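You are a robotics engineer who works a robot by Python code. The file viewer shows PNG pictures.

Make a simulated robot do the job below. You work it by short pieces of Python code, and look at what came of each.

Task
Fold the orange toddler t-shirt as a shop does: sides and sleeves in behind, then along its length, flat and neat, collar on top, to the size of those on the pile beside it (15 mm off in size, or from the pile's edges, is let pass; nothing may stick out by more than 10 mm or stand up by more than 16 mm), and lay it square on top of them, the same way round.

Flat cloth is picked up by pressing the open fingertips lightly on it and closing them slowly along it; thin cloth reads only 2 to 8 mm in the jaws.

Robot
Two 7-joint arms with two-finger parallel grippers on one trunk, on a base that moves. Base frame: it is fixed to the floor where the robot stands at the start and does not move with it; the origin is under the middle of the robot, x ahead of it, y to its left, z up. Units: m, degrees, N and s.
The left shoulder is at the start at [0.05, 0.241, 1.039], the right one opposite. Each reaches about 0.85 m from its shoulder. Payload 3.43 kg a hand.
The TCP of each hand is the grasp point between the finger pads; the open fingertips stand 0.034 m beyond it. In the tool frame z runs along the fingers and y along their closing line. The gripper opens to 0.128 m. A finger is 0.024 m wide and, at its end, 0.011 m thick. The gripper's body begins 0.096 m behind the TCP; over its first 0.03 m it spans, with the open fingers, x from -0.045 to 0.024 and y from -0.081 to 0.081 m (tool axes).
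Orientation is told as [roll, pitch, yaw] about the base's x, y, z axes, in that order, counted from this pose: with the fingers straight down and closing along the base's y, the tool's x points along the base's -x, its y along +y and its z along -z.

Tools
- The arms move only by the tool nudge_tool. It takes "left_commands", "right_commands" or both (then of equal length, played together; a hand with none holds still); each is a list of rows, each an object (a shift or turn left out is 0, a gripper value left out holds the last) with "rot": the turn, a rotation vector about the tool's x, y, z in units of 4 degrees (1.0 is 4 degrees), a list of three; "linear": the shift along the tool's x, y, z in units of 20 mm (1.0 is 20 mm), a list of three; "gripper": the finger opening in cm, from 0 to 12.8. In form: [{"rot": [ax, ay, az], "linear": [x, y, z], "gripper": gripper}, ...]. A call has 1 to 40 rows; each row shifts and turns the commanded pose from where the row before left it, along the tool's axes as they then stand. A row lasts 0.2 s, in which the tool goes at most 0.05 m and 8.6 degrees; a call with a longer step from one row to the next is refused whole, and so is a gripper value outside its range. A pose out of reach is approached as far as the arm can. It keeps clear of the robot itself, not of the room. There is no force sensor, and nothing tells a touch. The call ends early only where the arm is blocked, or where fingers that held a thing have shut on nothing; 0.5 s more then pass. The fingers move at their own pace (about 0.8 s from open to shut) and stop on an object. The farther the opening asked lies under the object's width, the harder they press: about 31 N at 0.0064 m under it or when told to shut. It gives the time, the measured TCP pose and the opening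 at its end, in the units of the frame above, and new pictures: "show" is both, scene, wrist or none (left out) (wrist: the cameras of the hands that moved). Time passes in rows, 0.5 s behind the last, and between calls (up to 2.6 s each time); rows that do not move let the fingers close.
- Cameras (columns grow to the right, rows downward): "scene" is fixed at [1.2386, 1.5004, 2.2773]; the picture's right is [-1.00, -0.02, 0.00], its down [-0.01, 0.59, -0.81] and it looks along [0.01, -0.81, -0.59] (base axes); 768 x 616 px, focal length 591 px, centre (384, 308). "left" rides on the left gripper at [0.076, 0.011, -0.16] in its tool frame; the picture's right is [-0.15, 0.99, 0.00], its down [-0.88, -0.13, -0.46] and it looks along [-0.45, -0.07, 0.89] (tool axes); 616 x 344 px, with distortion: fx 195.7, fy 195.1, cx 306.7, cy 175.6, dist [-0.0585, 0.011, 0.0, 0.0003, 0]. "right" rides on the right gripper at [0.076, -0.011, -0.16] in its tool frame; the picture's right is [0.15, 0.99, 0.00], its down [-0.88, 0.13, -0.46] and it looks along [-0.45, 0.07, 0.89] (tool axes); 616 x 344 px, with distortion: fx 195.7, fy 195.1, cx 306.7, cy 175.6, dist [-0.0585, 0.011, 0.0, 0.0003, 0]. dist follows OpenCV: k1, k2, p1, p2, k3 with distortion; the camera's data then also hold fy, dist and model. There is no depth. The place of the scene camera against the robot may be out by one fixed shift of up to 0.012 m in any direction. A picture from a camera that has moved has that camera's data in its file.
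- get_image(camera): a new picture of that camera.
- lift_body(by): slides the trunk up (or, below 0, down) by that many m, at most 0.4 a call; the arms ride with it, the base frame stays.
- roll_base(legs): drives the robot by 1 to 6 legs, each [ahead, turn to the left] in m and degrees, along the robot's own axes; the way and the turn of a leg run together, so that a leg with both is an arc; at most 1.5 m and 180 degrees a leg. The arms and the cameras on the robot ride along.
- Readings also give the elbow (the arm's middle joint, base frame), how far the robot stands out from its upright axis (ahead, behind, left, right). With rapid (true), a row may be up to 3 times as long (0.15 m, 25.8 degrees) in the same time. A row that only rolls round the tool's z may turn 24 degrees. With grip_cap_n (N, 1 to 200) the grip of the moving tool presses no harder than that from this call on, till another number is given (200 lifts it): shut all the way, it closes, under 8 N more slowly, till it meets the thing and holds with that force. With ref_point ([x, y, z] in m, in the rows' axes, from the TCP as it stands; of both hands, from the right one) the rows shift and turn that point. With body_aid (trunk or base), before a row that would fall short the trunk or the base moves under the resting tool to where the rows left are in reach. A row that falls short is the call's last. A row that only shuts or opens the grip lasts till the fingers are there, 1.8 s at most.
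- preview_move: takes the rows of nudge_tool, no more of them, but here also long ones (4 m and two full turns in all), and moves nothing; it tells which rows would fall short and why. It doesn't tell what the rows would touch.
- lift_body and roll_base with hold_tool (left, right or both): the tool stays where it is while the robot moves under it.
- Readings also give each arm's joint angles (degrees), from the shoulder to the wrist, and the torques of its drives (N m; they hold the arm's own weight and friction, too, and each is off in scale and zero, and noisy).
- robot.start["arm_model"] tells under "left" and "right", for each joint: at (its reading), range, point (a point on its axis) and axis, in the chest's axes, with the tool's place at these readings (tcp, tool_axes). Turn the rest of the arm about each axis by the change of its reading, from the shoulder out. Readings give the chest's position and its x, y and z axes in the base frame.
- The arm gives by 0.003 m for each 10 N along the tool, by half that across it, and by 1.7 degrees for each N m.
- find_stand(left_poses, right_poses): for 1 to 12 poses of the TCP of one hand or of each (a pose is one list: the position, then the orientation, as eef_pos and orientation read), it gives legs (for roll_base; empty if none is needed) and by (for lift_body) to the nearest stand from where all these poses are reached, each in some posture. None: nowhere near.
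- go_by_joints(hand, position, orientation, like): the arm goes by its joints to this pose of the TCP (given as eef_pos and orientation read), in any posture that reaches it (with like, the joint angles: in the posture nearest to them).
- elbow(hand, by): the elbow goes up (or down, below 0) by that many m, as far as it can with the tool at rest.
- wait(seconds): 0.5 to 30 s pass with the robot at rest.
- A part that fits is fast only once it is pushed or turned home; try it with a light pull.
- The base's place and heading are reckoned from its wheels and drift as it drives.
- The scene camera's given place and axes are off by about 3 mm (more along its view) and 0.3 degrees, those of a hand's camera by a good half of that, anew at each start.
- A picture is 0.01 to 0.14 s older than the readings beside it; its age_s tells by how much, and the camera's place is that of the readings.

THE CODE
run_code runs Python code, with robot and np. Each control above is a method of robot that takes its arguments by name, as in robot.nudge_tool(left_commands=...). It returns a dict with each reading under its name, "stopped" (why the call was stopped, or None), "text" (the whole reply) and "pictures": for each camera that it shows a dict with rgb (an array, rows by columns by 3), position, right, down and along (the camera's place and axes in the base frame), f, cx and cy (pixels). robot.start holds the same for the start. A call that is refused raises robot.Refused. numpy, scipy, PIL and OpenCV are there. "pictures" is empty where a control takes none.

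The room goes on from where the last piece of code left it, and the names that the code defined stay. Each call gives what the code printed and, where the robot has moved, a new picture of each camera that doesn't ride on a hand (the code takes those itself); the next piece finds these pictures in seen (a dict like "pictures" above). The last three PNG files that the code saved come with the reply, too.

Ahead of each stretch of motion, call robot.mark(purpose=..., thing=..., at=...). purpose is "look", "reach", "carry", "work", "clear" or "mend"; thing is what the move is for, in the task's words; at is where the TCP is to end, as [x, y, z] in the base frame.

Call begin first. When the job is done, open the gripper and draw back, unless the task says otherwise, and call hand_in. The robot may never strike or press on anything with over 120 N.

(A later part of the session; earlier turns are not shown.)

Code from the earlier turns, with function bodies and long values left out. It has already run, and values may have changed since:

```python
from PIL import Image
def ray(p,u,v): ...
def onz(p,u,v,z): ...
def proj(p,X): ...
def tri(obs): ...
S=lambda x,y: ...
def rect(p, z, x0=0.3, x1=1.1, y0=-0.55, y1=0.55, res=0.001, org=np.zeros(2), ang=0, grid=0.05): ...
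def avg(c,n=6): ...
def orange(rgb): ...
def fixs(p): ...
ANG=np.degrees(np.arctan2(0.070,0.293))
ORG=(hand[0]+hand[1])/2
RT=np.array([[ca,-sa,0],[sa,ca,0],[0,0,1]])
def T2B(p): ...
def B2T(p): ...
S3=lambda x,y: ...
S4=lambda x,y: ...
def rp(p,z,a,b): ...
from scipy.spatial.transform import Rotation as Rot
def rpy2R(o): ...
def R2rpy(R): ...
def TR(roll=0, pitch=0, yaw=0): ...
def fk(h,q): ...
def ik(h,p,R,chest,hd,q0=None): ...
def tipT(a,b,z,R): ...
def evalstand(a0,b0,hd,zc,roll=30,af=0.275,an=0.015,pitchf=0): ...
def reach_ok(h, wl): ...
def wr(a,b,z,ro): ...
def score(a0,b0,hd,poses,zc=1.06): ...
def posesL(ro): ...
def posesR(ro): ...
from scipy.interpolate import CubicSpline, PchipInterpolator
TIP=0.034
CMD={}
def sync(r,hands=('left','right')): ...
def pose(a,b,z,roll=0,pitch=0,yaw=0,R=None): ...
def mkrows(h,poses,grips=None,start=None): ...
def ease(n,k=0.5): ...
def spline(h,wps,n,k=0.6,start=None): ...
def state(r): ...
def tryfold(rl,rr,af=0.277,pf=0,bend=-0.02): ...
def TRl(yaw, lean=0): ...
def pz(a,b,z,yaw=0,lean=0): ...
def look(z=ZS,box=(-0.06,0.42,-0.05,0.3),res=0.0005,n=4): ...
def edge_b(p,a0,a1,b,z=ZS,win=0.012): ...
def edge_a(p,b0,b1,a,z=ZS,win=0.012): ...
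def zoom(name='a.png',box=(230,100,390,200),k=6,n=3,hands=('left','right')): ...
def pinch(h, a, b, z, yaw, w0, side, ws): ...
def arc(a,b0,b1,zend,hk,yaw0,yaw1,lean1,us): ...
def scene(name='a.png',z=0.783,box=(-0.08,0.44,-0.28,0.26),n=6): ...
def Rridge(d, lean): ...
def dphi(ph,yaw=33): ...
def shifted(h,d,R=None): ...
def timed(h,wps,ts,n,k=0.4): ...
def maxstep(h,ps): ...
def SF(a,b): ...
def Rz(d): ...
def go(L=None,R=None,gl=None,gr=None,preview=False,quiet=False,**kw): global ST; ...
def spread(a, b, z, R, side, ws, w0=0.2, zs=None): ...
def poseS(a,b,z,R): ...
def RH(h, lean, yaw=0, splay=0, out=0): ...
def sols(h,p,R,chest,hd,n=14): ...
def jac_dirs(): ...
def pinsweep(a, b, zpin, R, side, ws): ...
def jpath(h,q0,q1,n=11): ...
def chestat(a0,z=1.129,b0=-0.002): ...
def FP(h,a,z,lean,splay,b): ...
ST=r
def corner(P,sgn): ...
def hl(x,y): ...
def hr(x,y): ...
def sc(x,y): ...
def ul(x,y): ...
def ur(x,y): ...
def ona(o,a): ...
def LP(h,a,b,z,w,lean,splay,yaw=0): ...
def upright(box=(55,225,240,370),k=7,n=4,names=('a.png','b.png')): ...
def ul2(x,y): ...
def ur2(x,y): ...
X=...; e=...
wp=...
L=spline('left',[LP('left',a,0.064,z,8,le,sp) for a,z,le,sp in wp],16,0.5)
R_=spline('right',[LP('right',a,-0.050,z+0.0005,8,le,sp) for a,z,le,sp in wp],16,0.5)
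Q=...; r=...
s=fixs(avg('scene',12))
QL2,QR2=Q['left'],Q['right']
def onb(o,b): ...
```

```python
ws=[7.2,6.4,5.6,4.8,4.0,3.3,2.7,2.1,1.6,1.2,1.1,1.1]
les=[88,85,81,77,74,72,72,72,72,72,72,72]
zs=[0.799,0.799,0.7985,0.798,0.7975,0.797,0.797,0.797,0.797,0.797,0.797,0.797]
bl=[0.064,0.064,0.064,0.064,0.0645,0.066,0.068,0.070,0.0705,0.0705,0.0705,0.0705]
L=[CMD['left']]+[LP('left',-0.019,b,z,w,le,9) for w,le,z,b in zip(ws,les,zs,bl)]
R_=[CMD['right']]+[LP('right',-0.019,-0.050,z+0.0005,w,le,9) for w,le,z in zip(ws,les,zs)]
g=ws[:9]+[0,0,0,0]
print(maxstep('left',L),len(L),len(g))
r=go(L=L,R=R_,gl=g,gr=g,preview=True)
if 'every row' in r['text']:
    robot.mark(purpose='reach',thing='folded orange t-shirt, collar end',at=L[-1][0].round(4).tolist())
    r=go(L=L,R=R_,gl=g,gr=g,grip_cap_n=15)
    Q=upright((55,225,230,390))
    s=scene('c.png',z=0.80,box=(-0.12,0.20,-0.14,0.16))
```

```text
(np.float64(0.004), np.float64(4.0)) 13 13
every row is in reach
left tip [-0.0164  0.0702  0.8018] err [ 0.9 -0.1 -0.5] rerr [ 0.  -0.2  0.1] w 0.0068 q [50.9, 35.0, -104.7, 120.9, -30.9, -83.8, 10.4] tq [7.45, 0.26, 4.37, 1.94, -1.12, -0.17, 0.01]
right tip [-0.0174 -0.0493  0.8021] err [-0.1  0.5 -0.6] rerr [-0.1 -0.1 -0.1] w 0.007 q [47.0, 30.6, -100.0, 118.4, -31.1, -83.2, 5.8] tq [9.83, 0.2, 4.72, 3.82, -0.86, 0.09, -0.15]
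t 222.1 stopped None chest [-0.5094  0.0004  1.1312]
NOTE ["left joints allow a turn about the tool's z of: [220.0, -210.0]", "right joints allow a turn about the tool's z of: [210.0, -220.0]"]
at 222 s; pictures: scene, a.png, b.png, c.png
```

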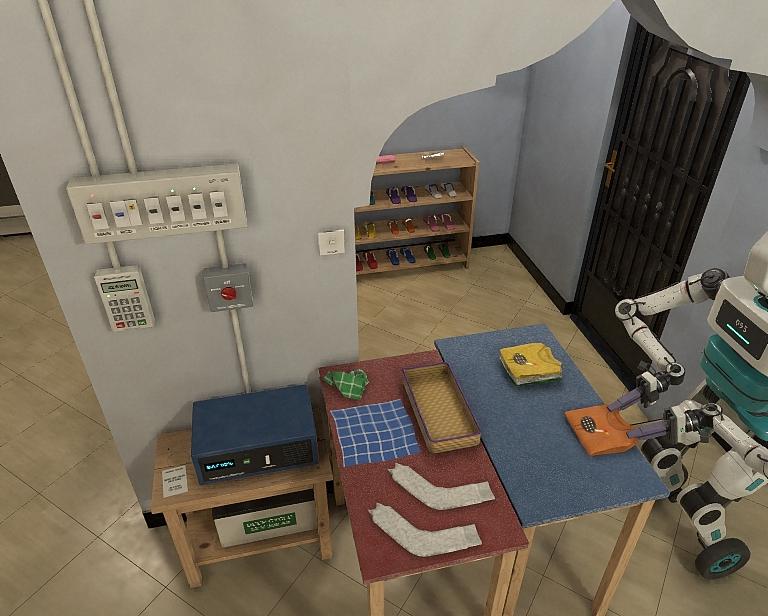

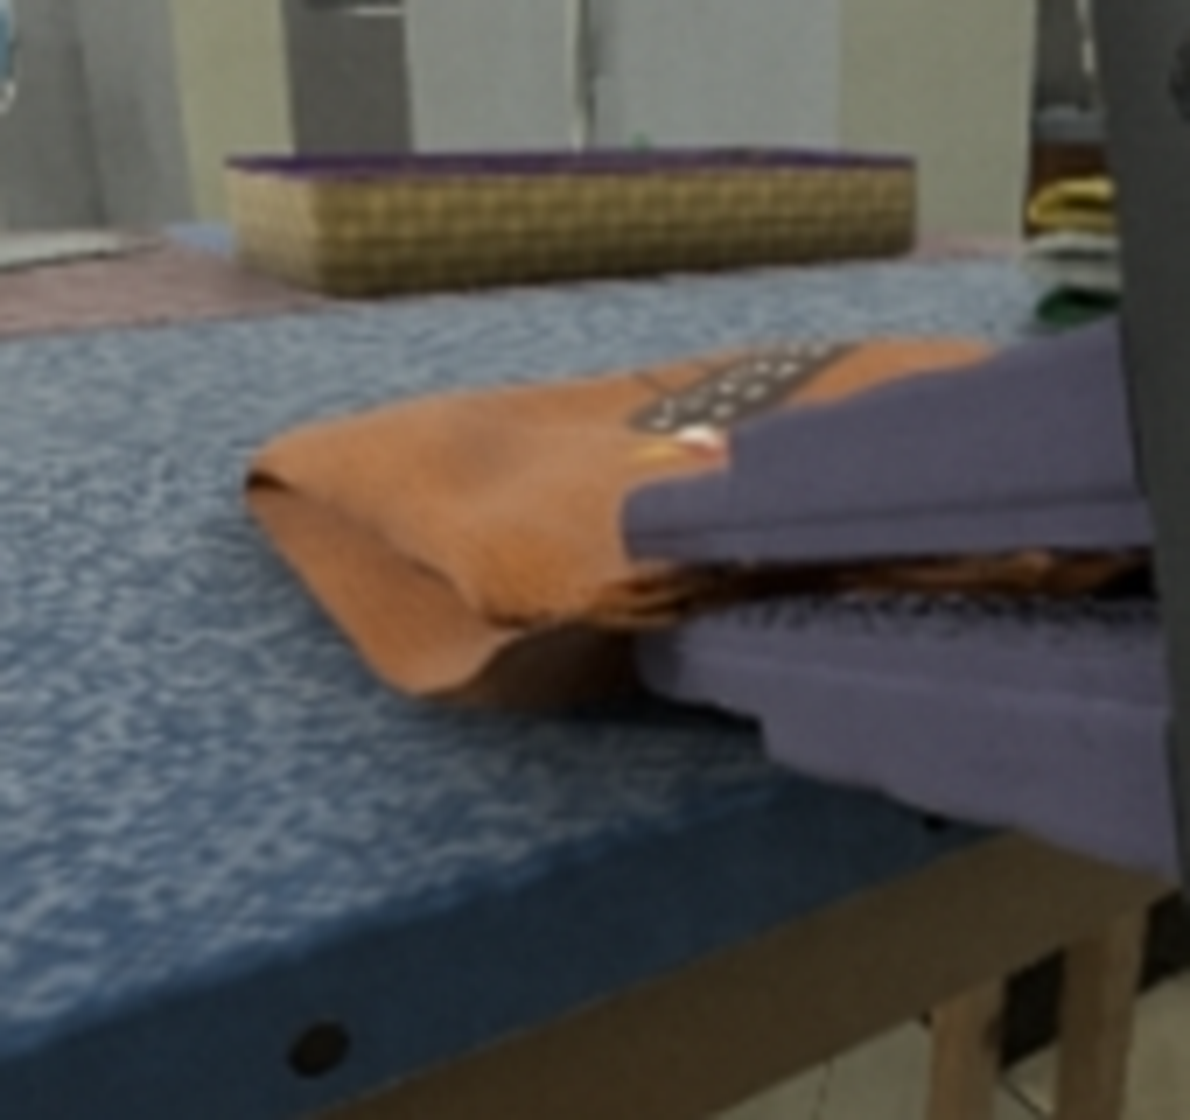

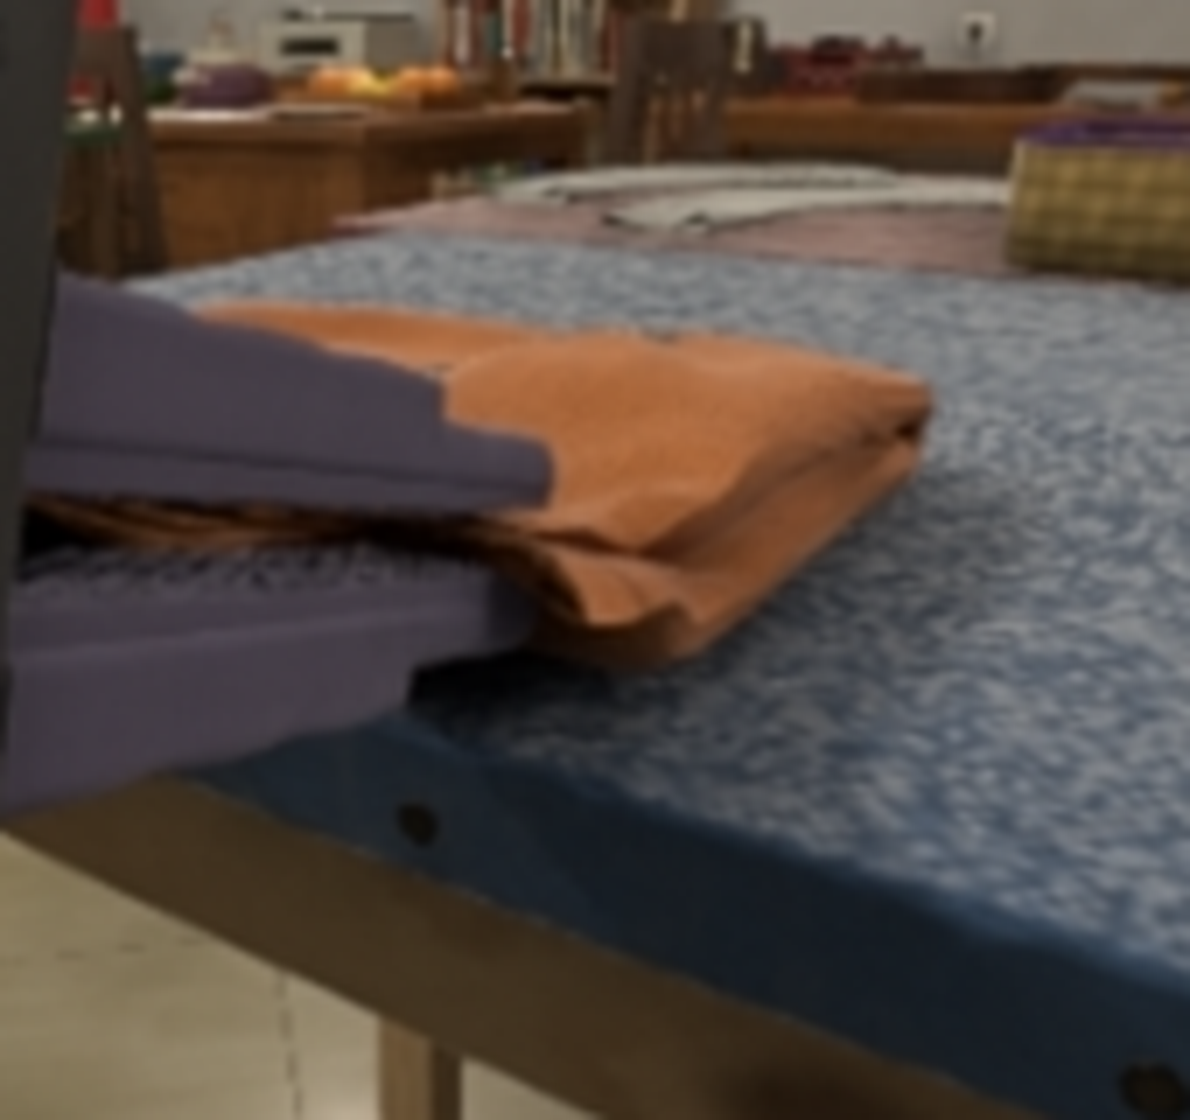

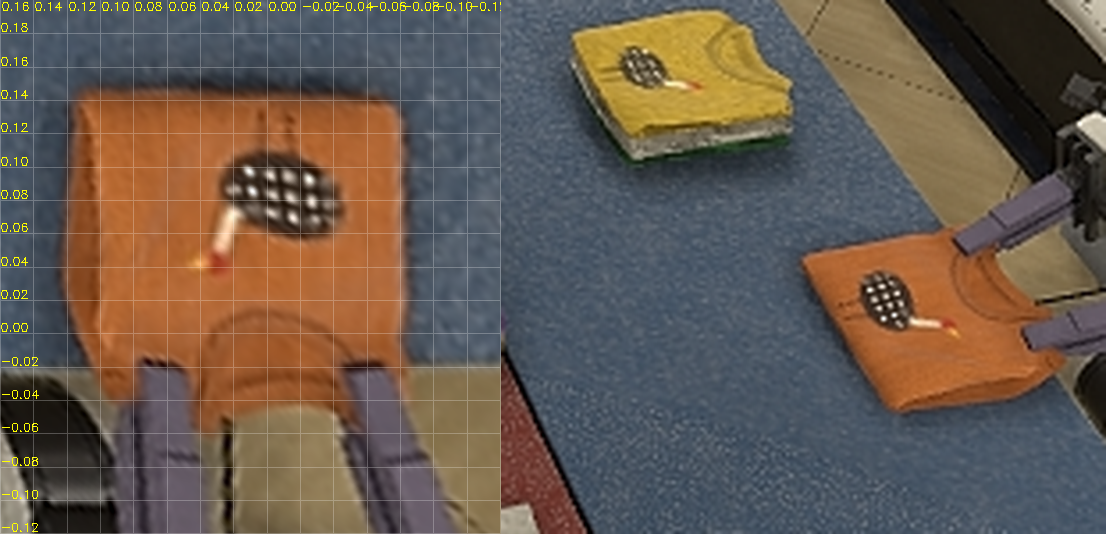

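```python
tipT={h:B2T(CMD[h][0]+CMD[h][1][:,2]*TIP) for h in CMD}
M0=(tipT['left']+tipT['right'])/2;print(M0,tipT)
REF={h:(tipT[h]-M0,RT.T@CMD[h][1]) for h in CMD}
def G(h,a,b,z,lean=72,psi=0,db=0):
    Rm=Rz(psi)@Rot.from_euler('y',72-lean,degrees=True).as_matrix()
    d,R=REF[h];d=d+np.array([0,db if h=='left' else -db,0])
    t=np.array([a,b,z])+Rm@d
    return pose(*t,R=RT@Rm@R)
def stand(d,th):
    t=np.radians(th)
    if abs(th)<1e-6: return np.array([-0.5094+d,0.0004])
    return np.array([-0.5094+d*np.sin(t)/t,0.0004+d*(1-np.cos(t))/t])
for d,th in((0,-25),(0.06,-25),(0.10,-25),(0.10,-32),(0.15,-25),(0.15,-32)):
    c=stand(d,th);ch=T2B([c[0],c[1],1.131]);print('stand',d,th,c.round(3))
    for h in('left','right'):
        q=ST[h+'_joint angles'];out=[]
        for P in((0.19,-0.325,1.005,45),(0.13,-0.325,0.93,60),(0.087,-0.325,0.855,72),(0.04,-0.325,0.855,72)):
            p,R=G(h,*P);q,e,pts=ik(h,p,R,ch,12.8+th,q);out.append((q.round().astype(int).tolist(),round(e,1)))
        print('  ',h,out)
```

```text
[-0.0173  0.0102  0.8025] {'left': array([-0.0173,  0.0702,  0.8022]), 'right': array([-0.0173, -0.0497,  0.8027])}
stand 0 -25 [-0.509  0.   ]
   left [([83, 0, -61, 55, 27, -86, -26], np.float64(0.0)), ([70, 4, -75, 78, 7, -90, -8], np.float64(0.0)), ([60, 2, -88, 77, -11, -91, 6], np.float64(0.0)), ([58, 0, -90, 82, -13, -99, 7], np.float64(0.0))]
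   right [([86, 0, -35, 26, 54, -65, -108], np.float64(0.0)), ([51, 16, -31, 75, 47, -55, -99], np.float64(0.0)), ([32, 22, -30, 83, 52, -31, -109], np.float64(0.0)), ([24, 27, -26, 94, 50, -33, -105], np.float64(0.0))]
stand 0.06 -25 [-0.451 -0.012]
   left [([80, 4, -62, 74, 27, -97, -19], np.float64(0.0)), ([69, 5, -78, 90, 7, -100, -3], np.float64(0.0)), ([60, 1, -93, 87, -10, -102, 9], np.float64(0.0)), ([58, -2, -95, 90, -12, -109, 10], np.float64(0.0))]
   right [([76, 15, -45, 61, 59, -71, -89], np.float64(0.0)), ([49, 30, -40, 93, 49, -52, -84], np.float64(0.0)), ([28, 36, -38, 98, 42, -27, -88], np.float64(0.0)), ([19, 41, -34, 107, 40, -26, -85], np.float64(0.0))]
stand 0.1 -25 [-0.413 -0.021]
   left [([78, 5, -62, 83, 26, -104, -16], np.float64(0.0)), ([68, 5, -79, 96, 7, -107, -1], np.float64(0.0)), ([59, 0, -96, 92, -10, -108, 11], np.float64(0.0)), ([48, -3, -89, 94, -25, -112, 1], np.float64(0.0))]
   right [([73, 22, -48, 76, 61, -73, -82], np.float64(0.0)), ([47, 38, -43, 103, 48, -52, -76], np.float64(0.0)), ([23, 42, -38, 107, 35, -26, -79], np.float64(0.0)), ([13, 47, -33, 115, 33, -24, -76], np.float64(0.0))]
stand 0.1 -32 [-0.415 -0.027]
   left [([76, 16, -61, 92, 28, -108, -12], np.float64(0.0)), ([67, 14, -78, 104, 8, -112, 2], np.float64(0.0)), ([52, 8, -88, 99, -19, -112, 5], np.float64(0.0)), ([37, 3, -79, 100, -38, -112, -7], np.float64(0.0))]
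   right [([75, 10, -47, 65, 59, -72, -87], np.float64(0.0)), ([49, 25, -44, 95, 48, -54, -83], np.float64(0.0)), ([29, 32, -43, 100, 41, -28, -89], np.float64(0.0)), ([22, 38, -40, 109, 40, -28, -86], np.float64(0.0))]
stand 0.15 -25 [-0.364 -0.032]
   left [([75, 4, -61, 93, 25, -112, -12], np.float64(0.0)), ([46, -4, -64, 103, -21, -112, -22], np.float64(0.0)), ([38, -3, -81, 96, -37, -108, -8], np.float64(0.0)), ([33, -7, -83, 97, -43, -112, -9], np.float64(0.0))]
   right [([71, 31, -50, 91, 63, -74, -73], np.float64(0.0)), ([45, 47, -46, 114, 46, -50, -67], np.float64(0.0)), ([15, 48, -37, 116, 26, -24, -68], np.float64(0.0)), ([3, 54, -30, 124, 23, -22, -65], np.float64(0.0))]
stand 0.15 -32 [-0.367 -0.04 ]
   left [([82, 18, -69, 102, 37, -112, -1], np.float64(0.0)), ([89, 11, -102, 111, 33, -112, 30], np.float64(0.0)), ([92, -10, -129, 103, 40, -112, 57], np.float64(0.0)), ([95, -20, -131, 104, 51, -112, 65], np.float64(2.2))]
   right [([73, 18, -51, 82, 61, -74, -78], np.float64(0.0)), ([47, 33, -48, 108, 46, -53, -74], np.float64(0.0)), ([24, 39, -44, 111, 33, -27, -77], np.float64(0.0)), ([16, 46, -40, 119, 31, -25, -75], np.float64(0.0))]
at 222 s; pictures: none, as the robot has not moved
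```

```python
wp=[(-0.012,0.0102,0.84,68),(0.018,0.0102,0.91,58),(0.07,0.0102,0.975,49),(0.105,0.0102,1.012,45)]
L=spline('left',[G('left',*w) for w in wp],17,0.8);R_=spline('right',[G('right',*w) for w in wp],17,0.8)
print(maxstep('left',L))
r=go(L=L,R=R_,gl=[0]*17,gr=[0]*17,preview=True)
if 'every row' in r['text']:
    robot.mark(purpose='carry',thing='folded orange t-shirt',at=L[-1][0].round(4).tolist())
    r=go(L=L,R=R_,gl=[0]*17,gr=[0]*17)
    Q=upright((20,240,130,420),4)
    s=fixs(avg('scene',8))
    Image.fromarray(s['rgb']).crop((480,310,660,470)).resize((1260,1120),Image.LANCZOS).save('c.png')
```

```text
(np.float64(0.022), np.float64(2.6))
every row is in reach
left tip [0.1057 0.0707 1.0117] err [ 0.7  0.5 -0.1] rerr [ 0.1 -0.2 -0.1] w 0.0068 q [85.1, 31.3, -71.4, 105.4, 50.7, -83.0, -25.8] tq [11.98, -0.09, 6.54, -0.91, -0.81, 0.44, 0.04]
right tip [ 0.1057 -0.0501  1.0119] err [ 0.6 -0.3 -0.4] rerr [-0.1 -0.2  0.2] w 0.007 q [79.7, 23.8, -64.7, 102.2, 45.4, -87.9, -29.4] tq [14.88, 0.62, 6.19, 1.07, -0.55, 0.65, -0.09]
t 226.2 stopped None chest [-0.5094  0.0004  1.132 ]
NOTE ["left joints allow a turn about the tool's z of: [160.0, -250.0]", "right joints allow a turn about the tool's z of: [220.0, -160.0]"]
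at 227 s; pictures: scene, a.png, b.png, c.png
```

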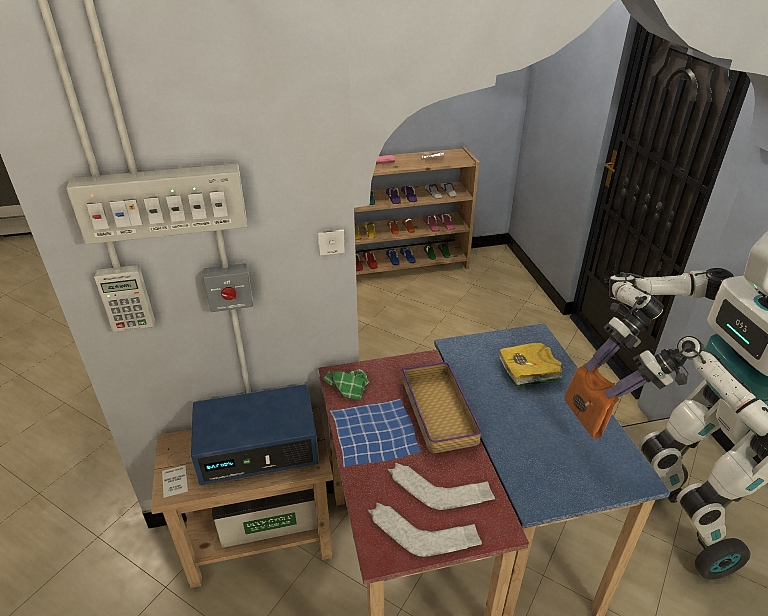

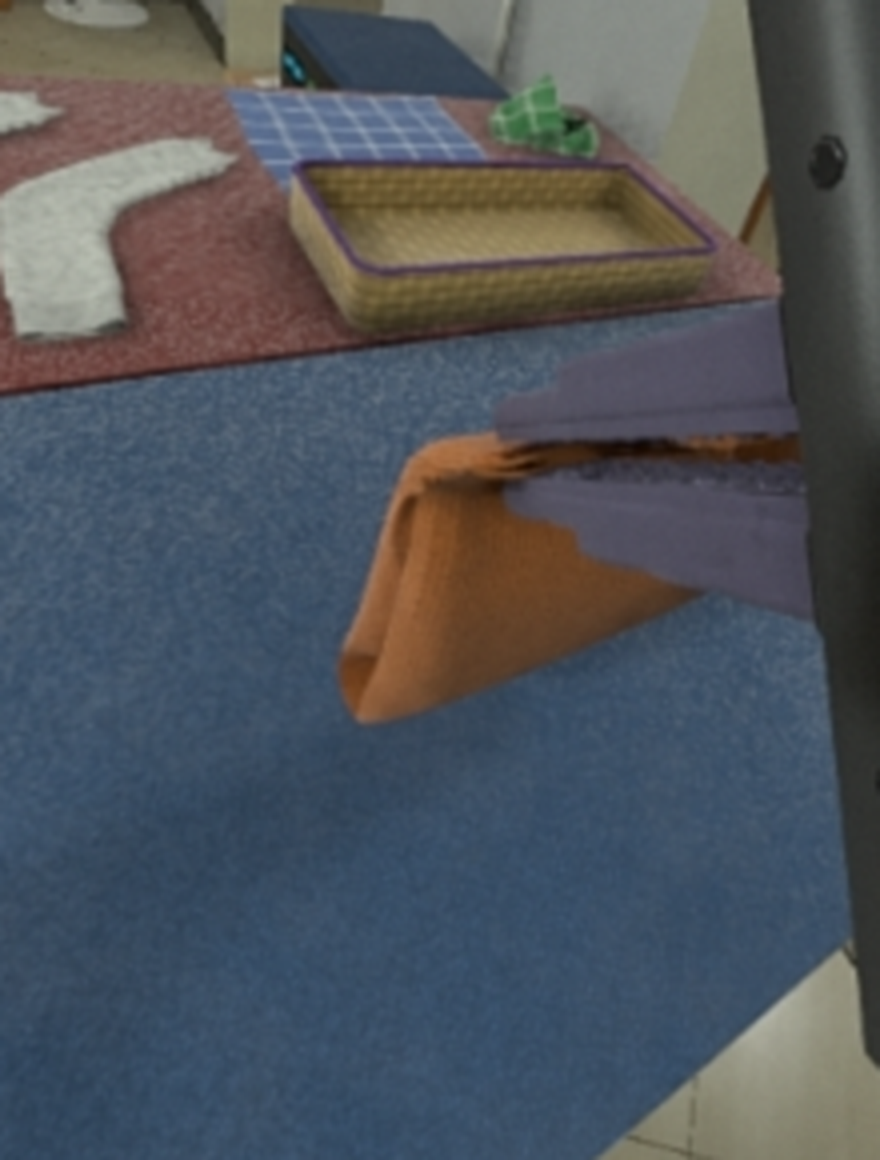

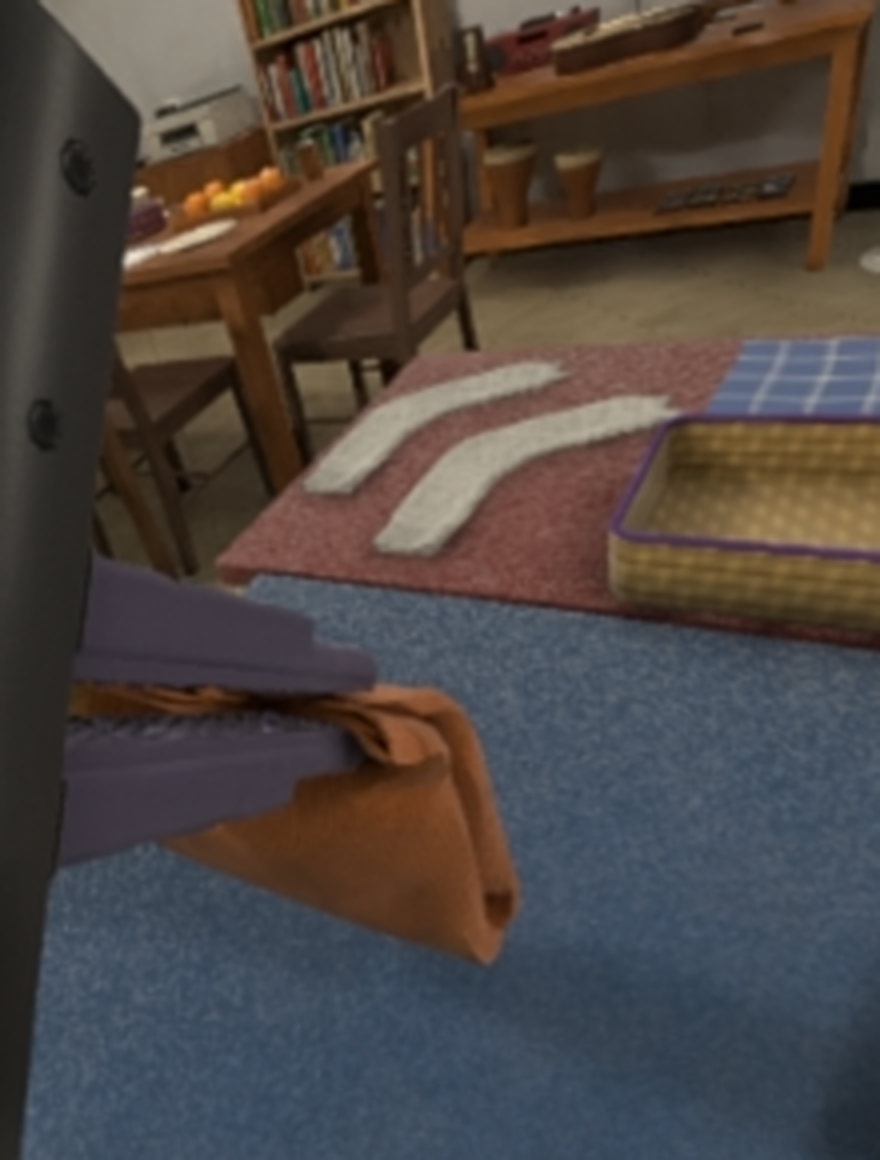

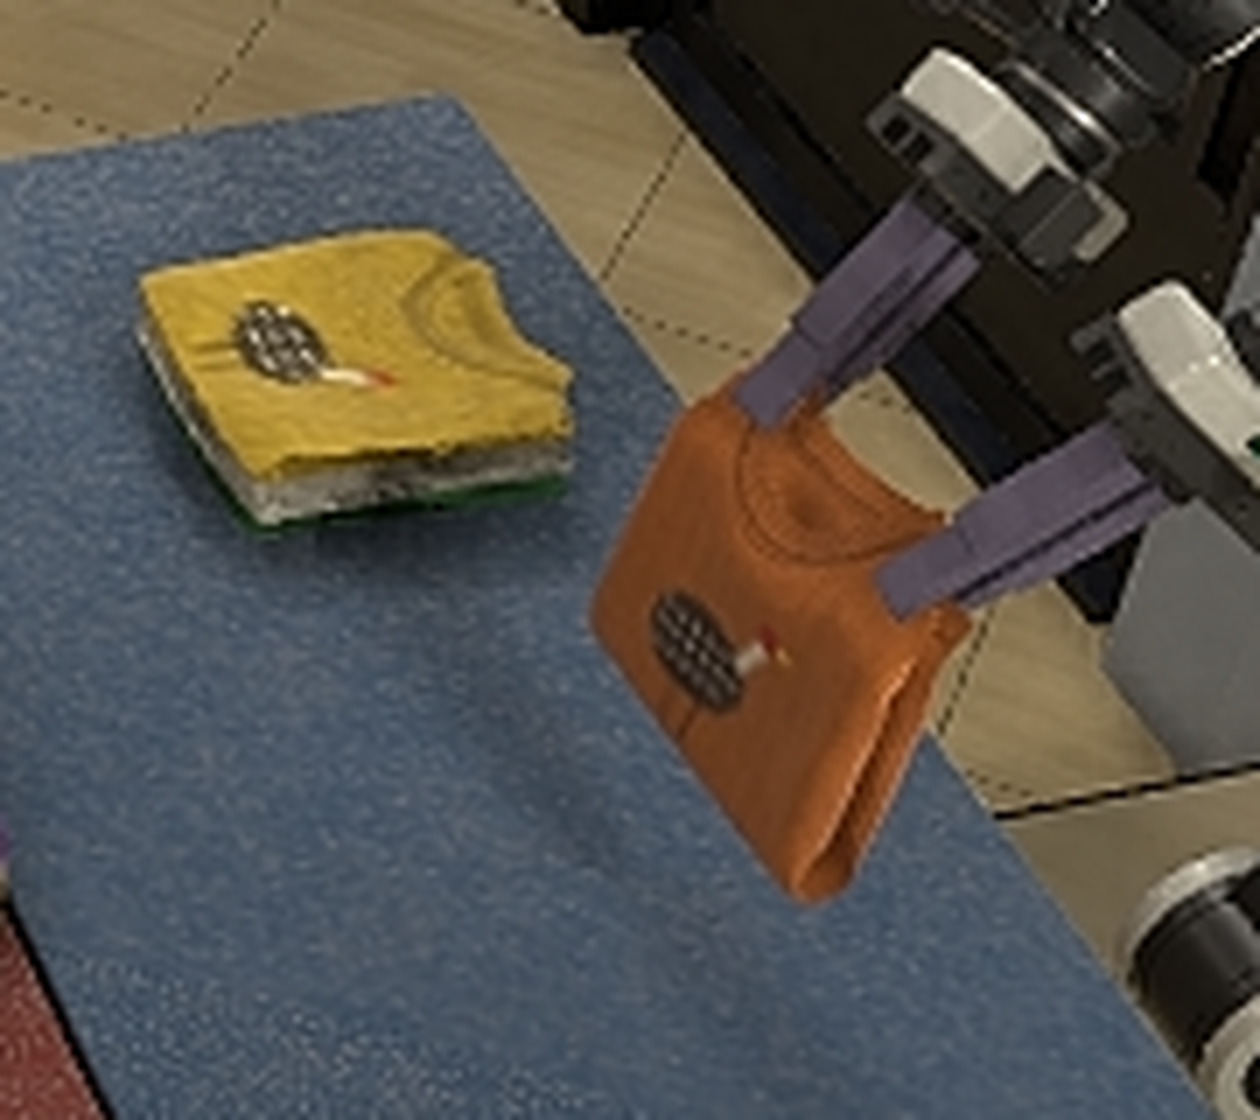

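```python
def UL(Q,box,k,x,y): return (Q['left'],box[3]-1-(y/k-0.5),box[0]+x/k-0.5)
def UR(Q,box,k,x,y): return (Q['right'],box[2]+y/k-0.5,box[1]-1-(x/k-0.5))
def SC(s,x0,y0,k,x,y): return (s,x0+x/k-0.5,y0+y/k-0.5)
bx=(20,240,130,420)
for nm,o in {'Lbot':[UL(Q,bx,4,360,721),SC(s,480,310,7,815,903)],'Lfront':[UL(Q,bx,4,340,660),SC(s,480,310,7,790,880)],'Rfront':[UR(Q,bx,4,518,905),SC(s,480,310,7,590,615)]}.items():
    X,e=tri(o);print(nm,B2T(X),e)
print('Rbot',[onb(UR(Q,bx,4,487,964),b) for b in(-0.075,-0.08,-0.085)])
Qh=Q;sh=s
```

```text
Lbot [0.1264 0.1019 0.8578] [0.0023, 0.0023]
Lfront [0.1437 0.1038 0.8779] [0.0032, 0.0032]
Rfront [ 0.1497 -0.0769  0.8714] [0.002, 0.002]
Rbot [array([ 0.1189, -0.075 ,  0.8737]), array([ 0.1107, -0.08  ,  0.8913]), array([ 0.1024, -0.085 ,  0.9088])]
at 227 s; pictures: none, as the robot has not moved
```

```python
robot.mark(purpose='carry',thing='folded orange t-shirt',at=G('left',0.087,-0.325,0.855)[0].round(4).tolist())
r=robot.roll_base(legs=[[0.025,-25]]);ST=r;sync(r);state(r);print(r['robot x, y, heading'])
L=spline('left',[G('left',0.19,-0.327,1.012,45)],12,0.9);R_=spline('right',[G('right',0.19,-0.327,1.012,45)],12,0.9)
wp=[(0.195,-0.327,0.99,46),(0.175,-0.327,0.965,52),(0.13,-0.327,0.915,63),(0.087,-0.327,0.856,72),(0.04,-0.327,0.86,72)]
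L2=spline('left',[G('left',*w) for w in wp],20,0.6,start=L[-1]);R2=spline('right',[G('right',*w) for w in wp],20,0.6,start=R_[-1])
r=go(L=L+L2,R=R_+R2,gl=[0]*32,gr=[0]*32,preview=True)
Q=upright((20,240,130,420),4)
```

```text
left tip [ 0.1004 -0.2061  1.011 ] err [0. 0. 0.] rerr [0. 0. 0.] w 0.0065 q [85.0, 31.2, -71.4, 105.4, 50.6, -83.0, -25.7] tq [11.9, 0.09, 6.67, -0.84, -0.68, 0.43, -0.09]
right tip [ 0.0485 -0.3149  1.0116] err [0. 0. 0.] rerr [0. 0. 0.] w 0.007 q [79.7, 23.7, -64.8, 102.3, 45.1, -88.2, -28.9] tq [15.49, 0.21, 6.49, 0.56, -0.45, 0.61, -0.14]
t 228.8 stopped None chest [-0.4851 -0.0053  1.132 ]
[0.0257, -0.0002, -12.8]
every row is in reach
at 230 s; pictures: scene, a.png, b.png
```

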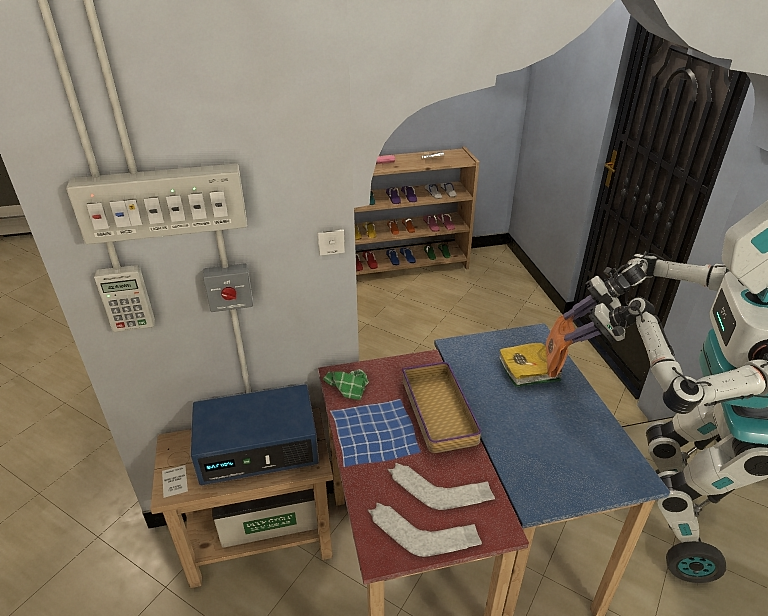

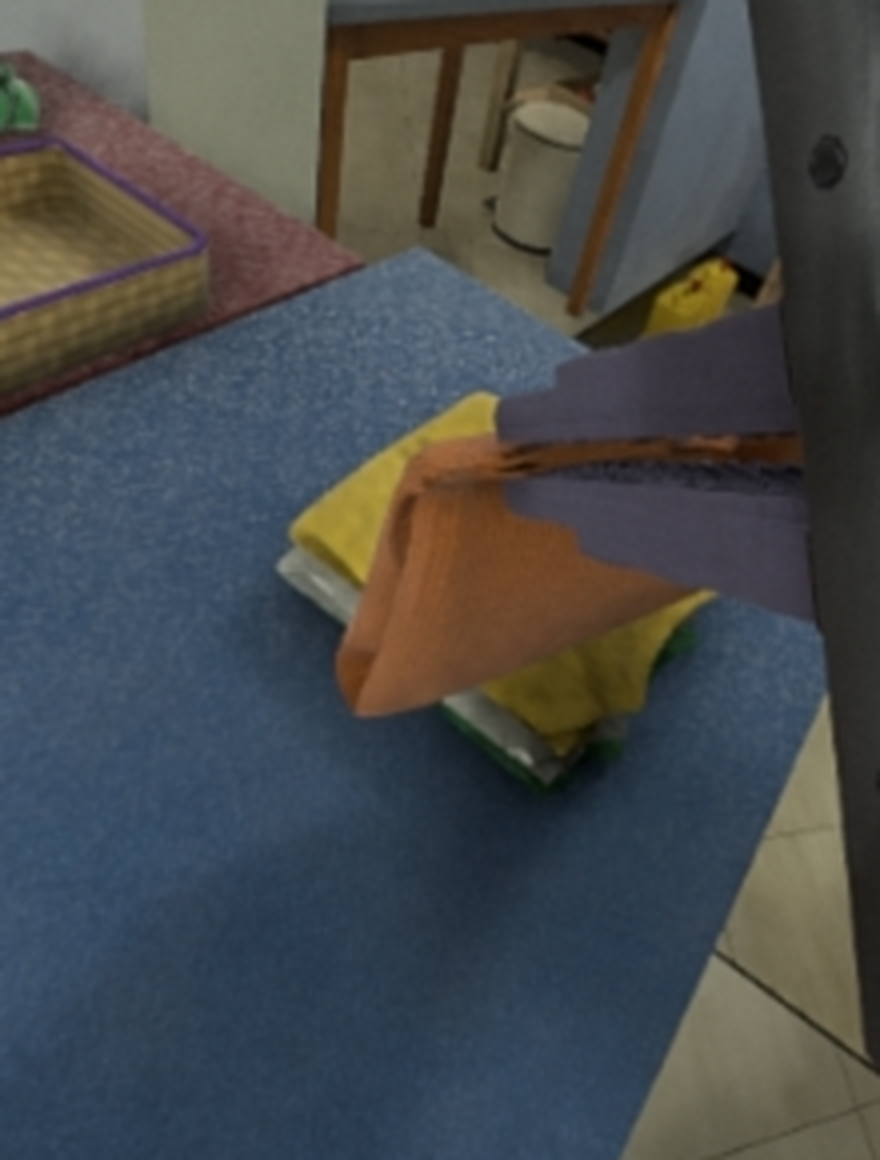

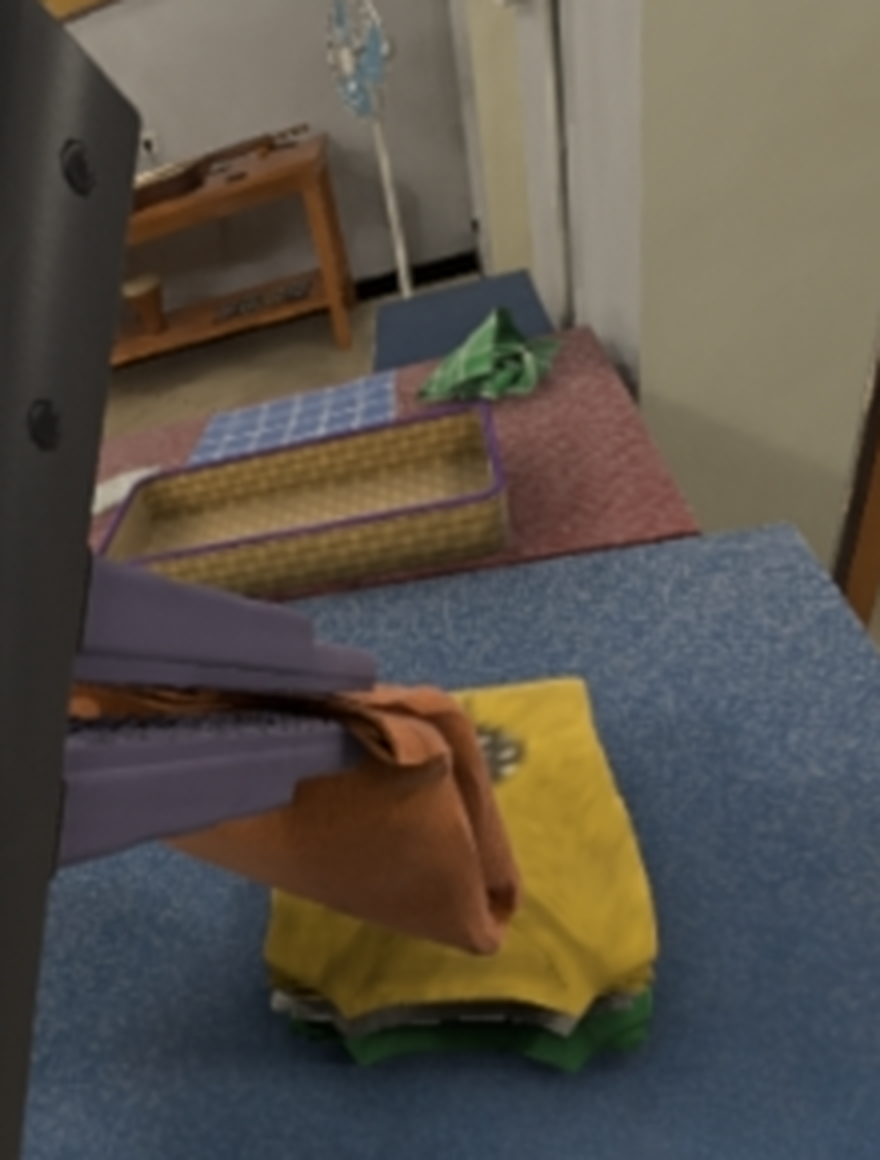

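```python
Qa=Q
for nm,o in {'farR':[UL(Q,bx,4,484,395),UR(Q,bx,4,583,680)],'Ltip':[UL(Q,bx,4,643,710),UR(Q,bx,4,343,1015)],'Lsh':[UL(Q,bx,4,545,733),UR(Q,bx,4,265,957)],'Lhem':[UL(Q,bx,4,560,757),UR(Q,bx,4,270,985)],'gLtip':[UL(Q,bx,4,622,752),UR(Q,bx,4,362,1065)],'table corner':[UL(Q,bx,4,420,247),UR(Q,bx,4,790,522)]}.items():
    X,e=tri(o);print(nm,B2T(X),e)
Image.fromarray(np.hstack([rect(Q[c],0.831,0.0,0.28,-0.455,-0.195,0.0004,ORG,ANG,0.02) for c in Q])).save('c.png')
```

```text
farR [ 0.2401 -0.4041  0.8325] [0.0013, 0.0013]
Ltip [ 0.0477 -0.2794  0.8353] [0.0009, 0.0009]
Lsh [ 0.0769 -0.2404  0.8343] [0.0004, 0.0004]
Lhem [ 0.0669 -0.2411  0.8249] [0.0012, 0.0012]
gLtip [ 0.0448 -0.2798  0.7934] [0.0003, 0.0003]
table corner [ 0.4436 -0.5808  0.7775] [0.0006, 0.0006]
at 230 s; pictures: c.png
```

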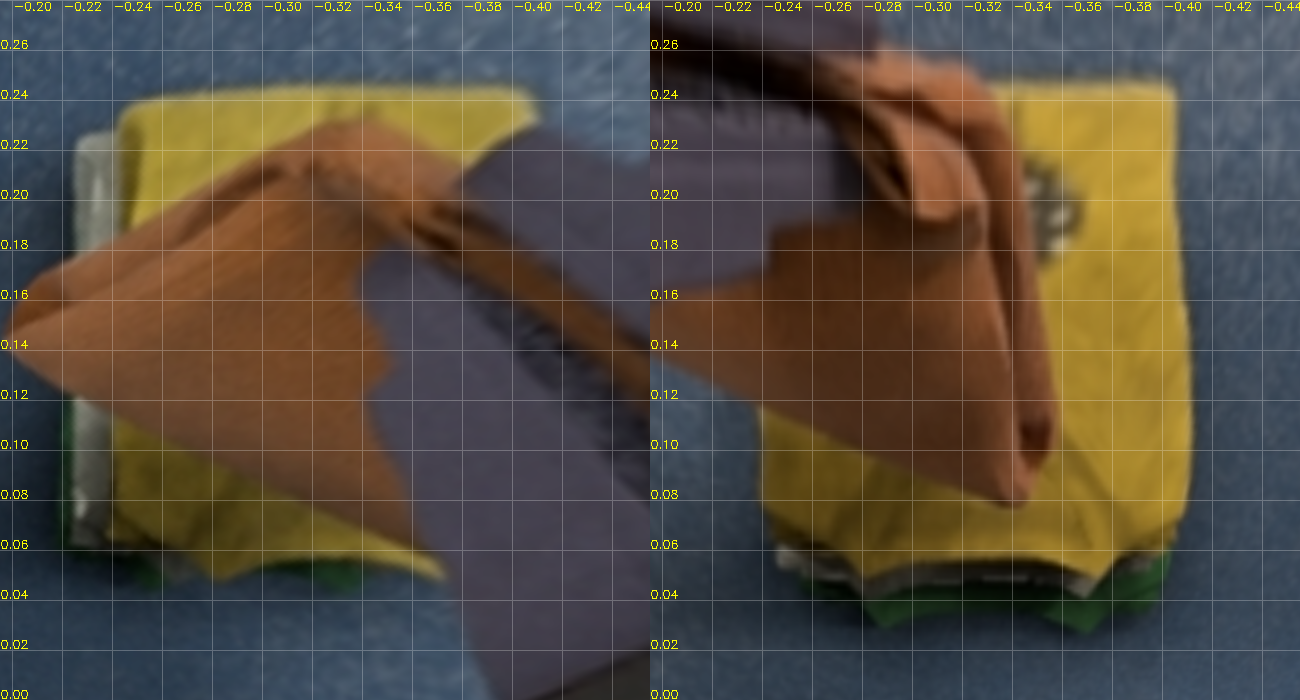

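```python
def GP(wps,n,k,start):
    W=np.array([start]+list(wps),float)
    d=np.linalg.norm(np.diff(W[:,:3],axis=0),axis=1)+0.002*np.abs(np.diff(W[:,3:],axis=0)).sum(1)+1e-6
    s_=np.r_[0,np.cumsum(d)]/d.sum();s_[-1]=1
    P=PchipInterpolator(s_,W)(np.clip(ease(n,k),0,1))
    return [G('left',*p) for p in P],[G('right',*p) for p in P]
tl,tr_=[B2T(CMD[h][0]+CMD[h][1][:,2]*TIP) for h in('left','right')]
m=(tl+tr_)/2;psi=np.degrees(np.arctan2(-(tl-tr_)[0],(tl-tr_)[1]));print(m,psi)
H0=(0.212,-0.327,1.010,48,0)
L,R_=GP([H0],13,0.95,(*m,45,psi))
print(maxstep('left',L),maxstep('right',R_))
r=go(L=L,R=R_,gl=[0]*13,gr=[0]*13,preview=True)
if 'every row' in r['text']:
    robot.mark(purpose='carry',thing='folded orange t-shirt',at=G('left',0.09,-0.327,0.854)[0].round(4).tolist())
    r=go(L=L,R=R_,gl=[0]*13,gr=[0]*13)
    Q=upright((20,240,130,420),4)
    s=fixs(avg('scene',8))
    Image.fromarray(s['rgb']).crop((460,260,620,400)).resize((1280,1120),Image.LANCZOS).save('c.png')
```

```text
[ 0.0745 -0.2605  1.0113] -25.51118683502877
(np.float64(0.015), np.float64(3.0)) (np.float64(0.022), np.float64(3.0))
every row is in reach
left tip [ 0.2118 -0.2668  1.0093] err [-0.1  0.2 -0.5] rerr [ 0.1  0.1 -0.1] w 0.0065 q [89.0, 5.2, -76.0, 61.1, 37.4, -83.1, -17.7] tq [15.52, -0.52, 5.33, -0.58, -0.84, 0.34, -0.03]
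right tip [ 0.2118 -0.3866  1.0103] err [-0.4  0.5 -0. ] rerr [ 0.  -0.1 -0.2] w 0.007 q [85.5, 7.0, -56.0, 36.8, 71.3, -58.3, -100.1] tq [19.77, 0.42, 3.62, 3.54, 0.28, 1.11, -0.13]
t 232.5 stopped None chest [-0.4851 -0.0054  1.132 ]
NOTE ["left joints allow a turn about the tool's z of: [160.0, -220.0]", "right joints allow a turn about the tool's z of: [280.0, -70.0]"]
at 233 s; pictures: scene, a.png, b.png, c.png
```

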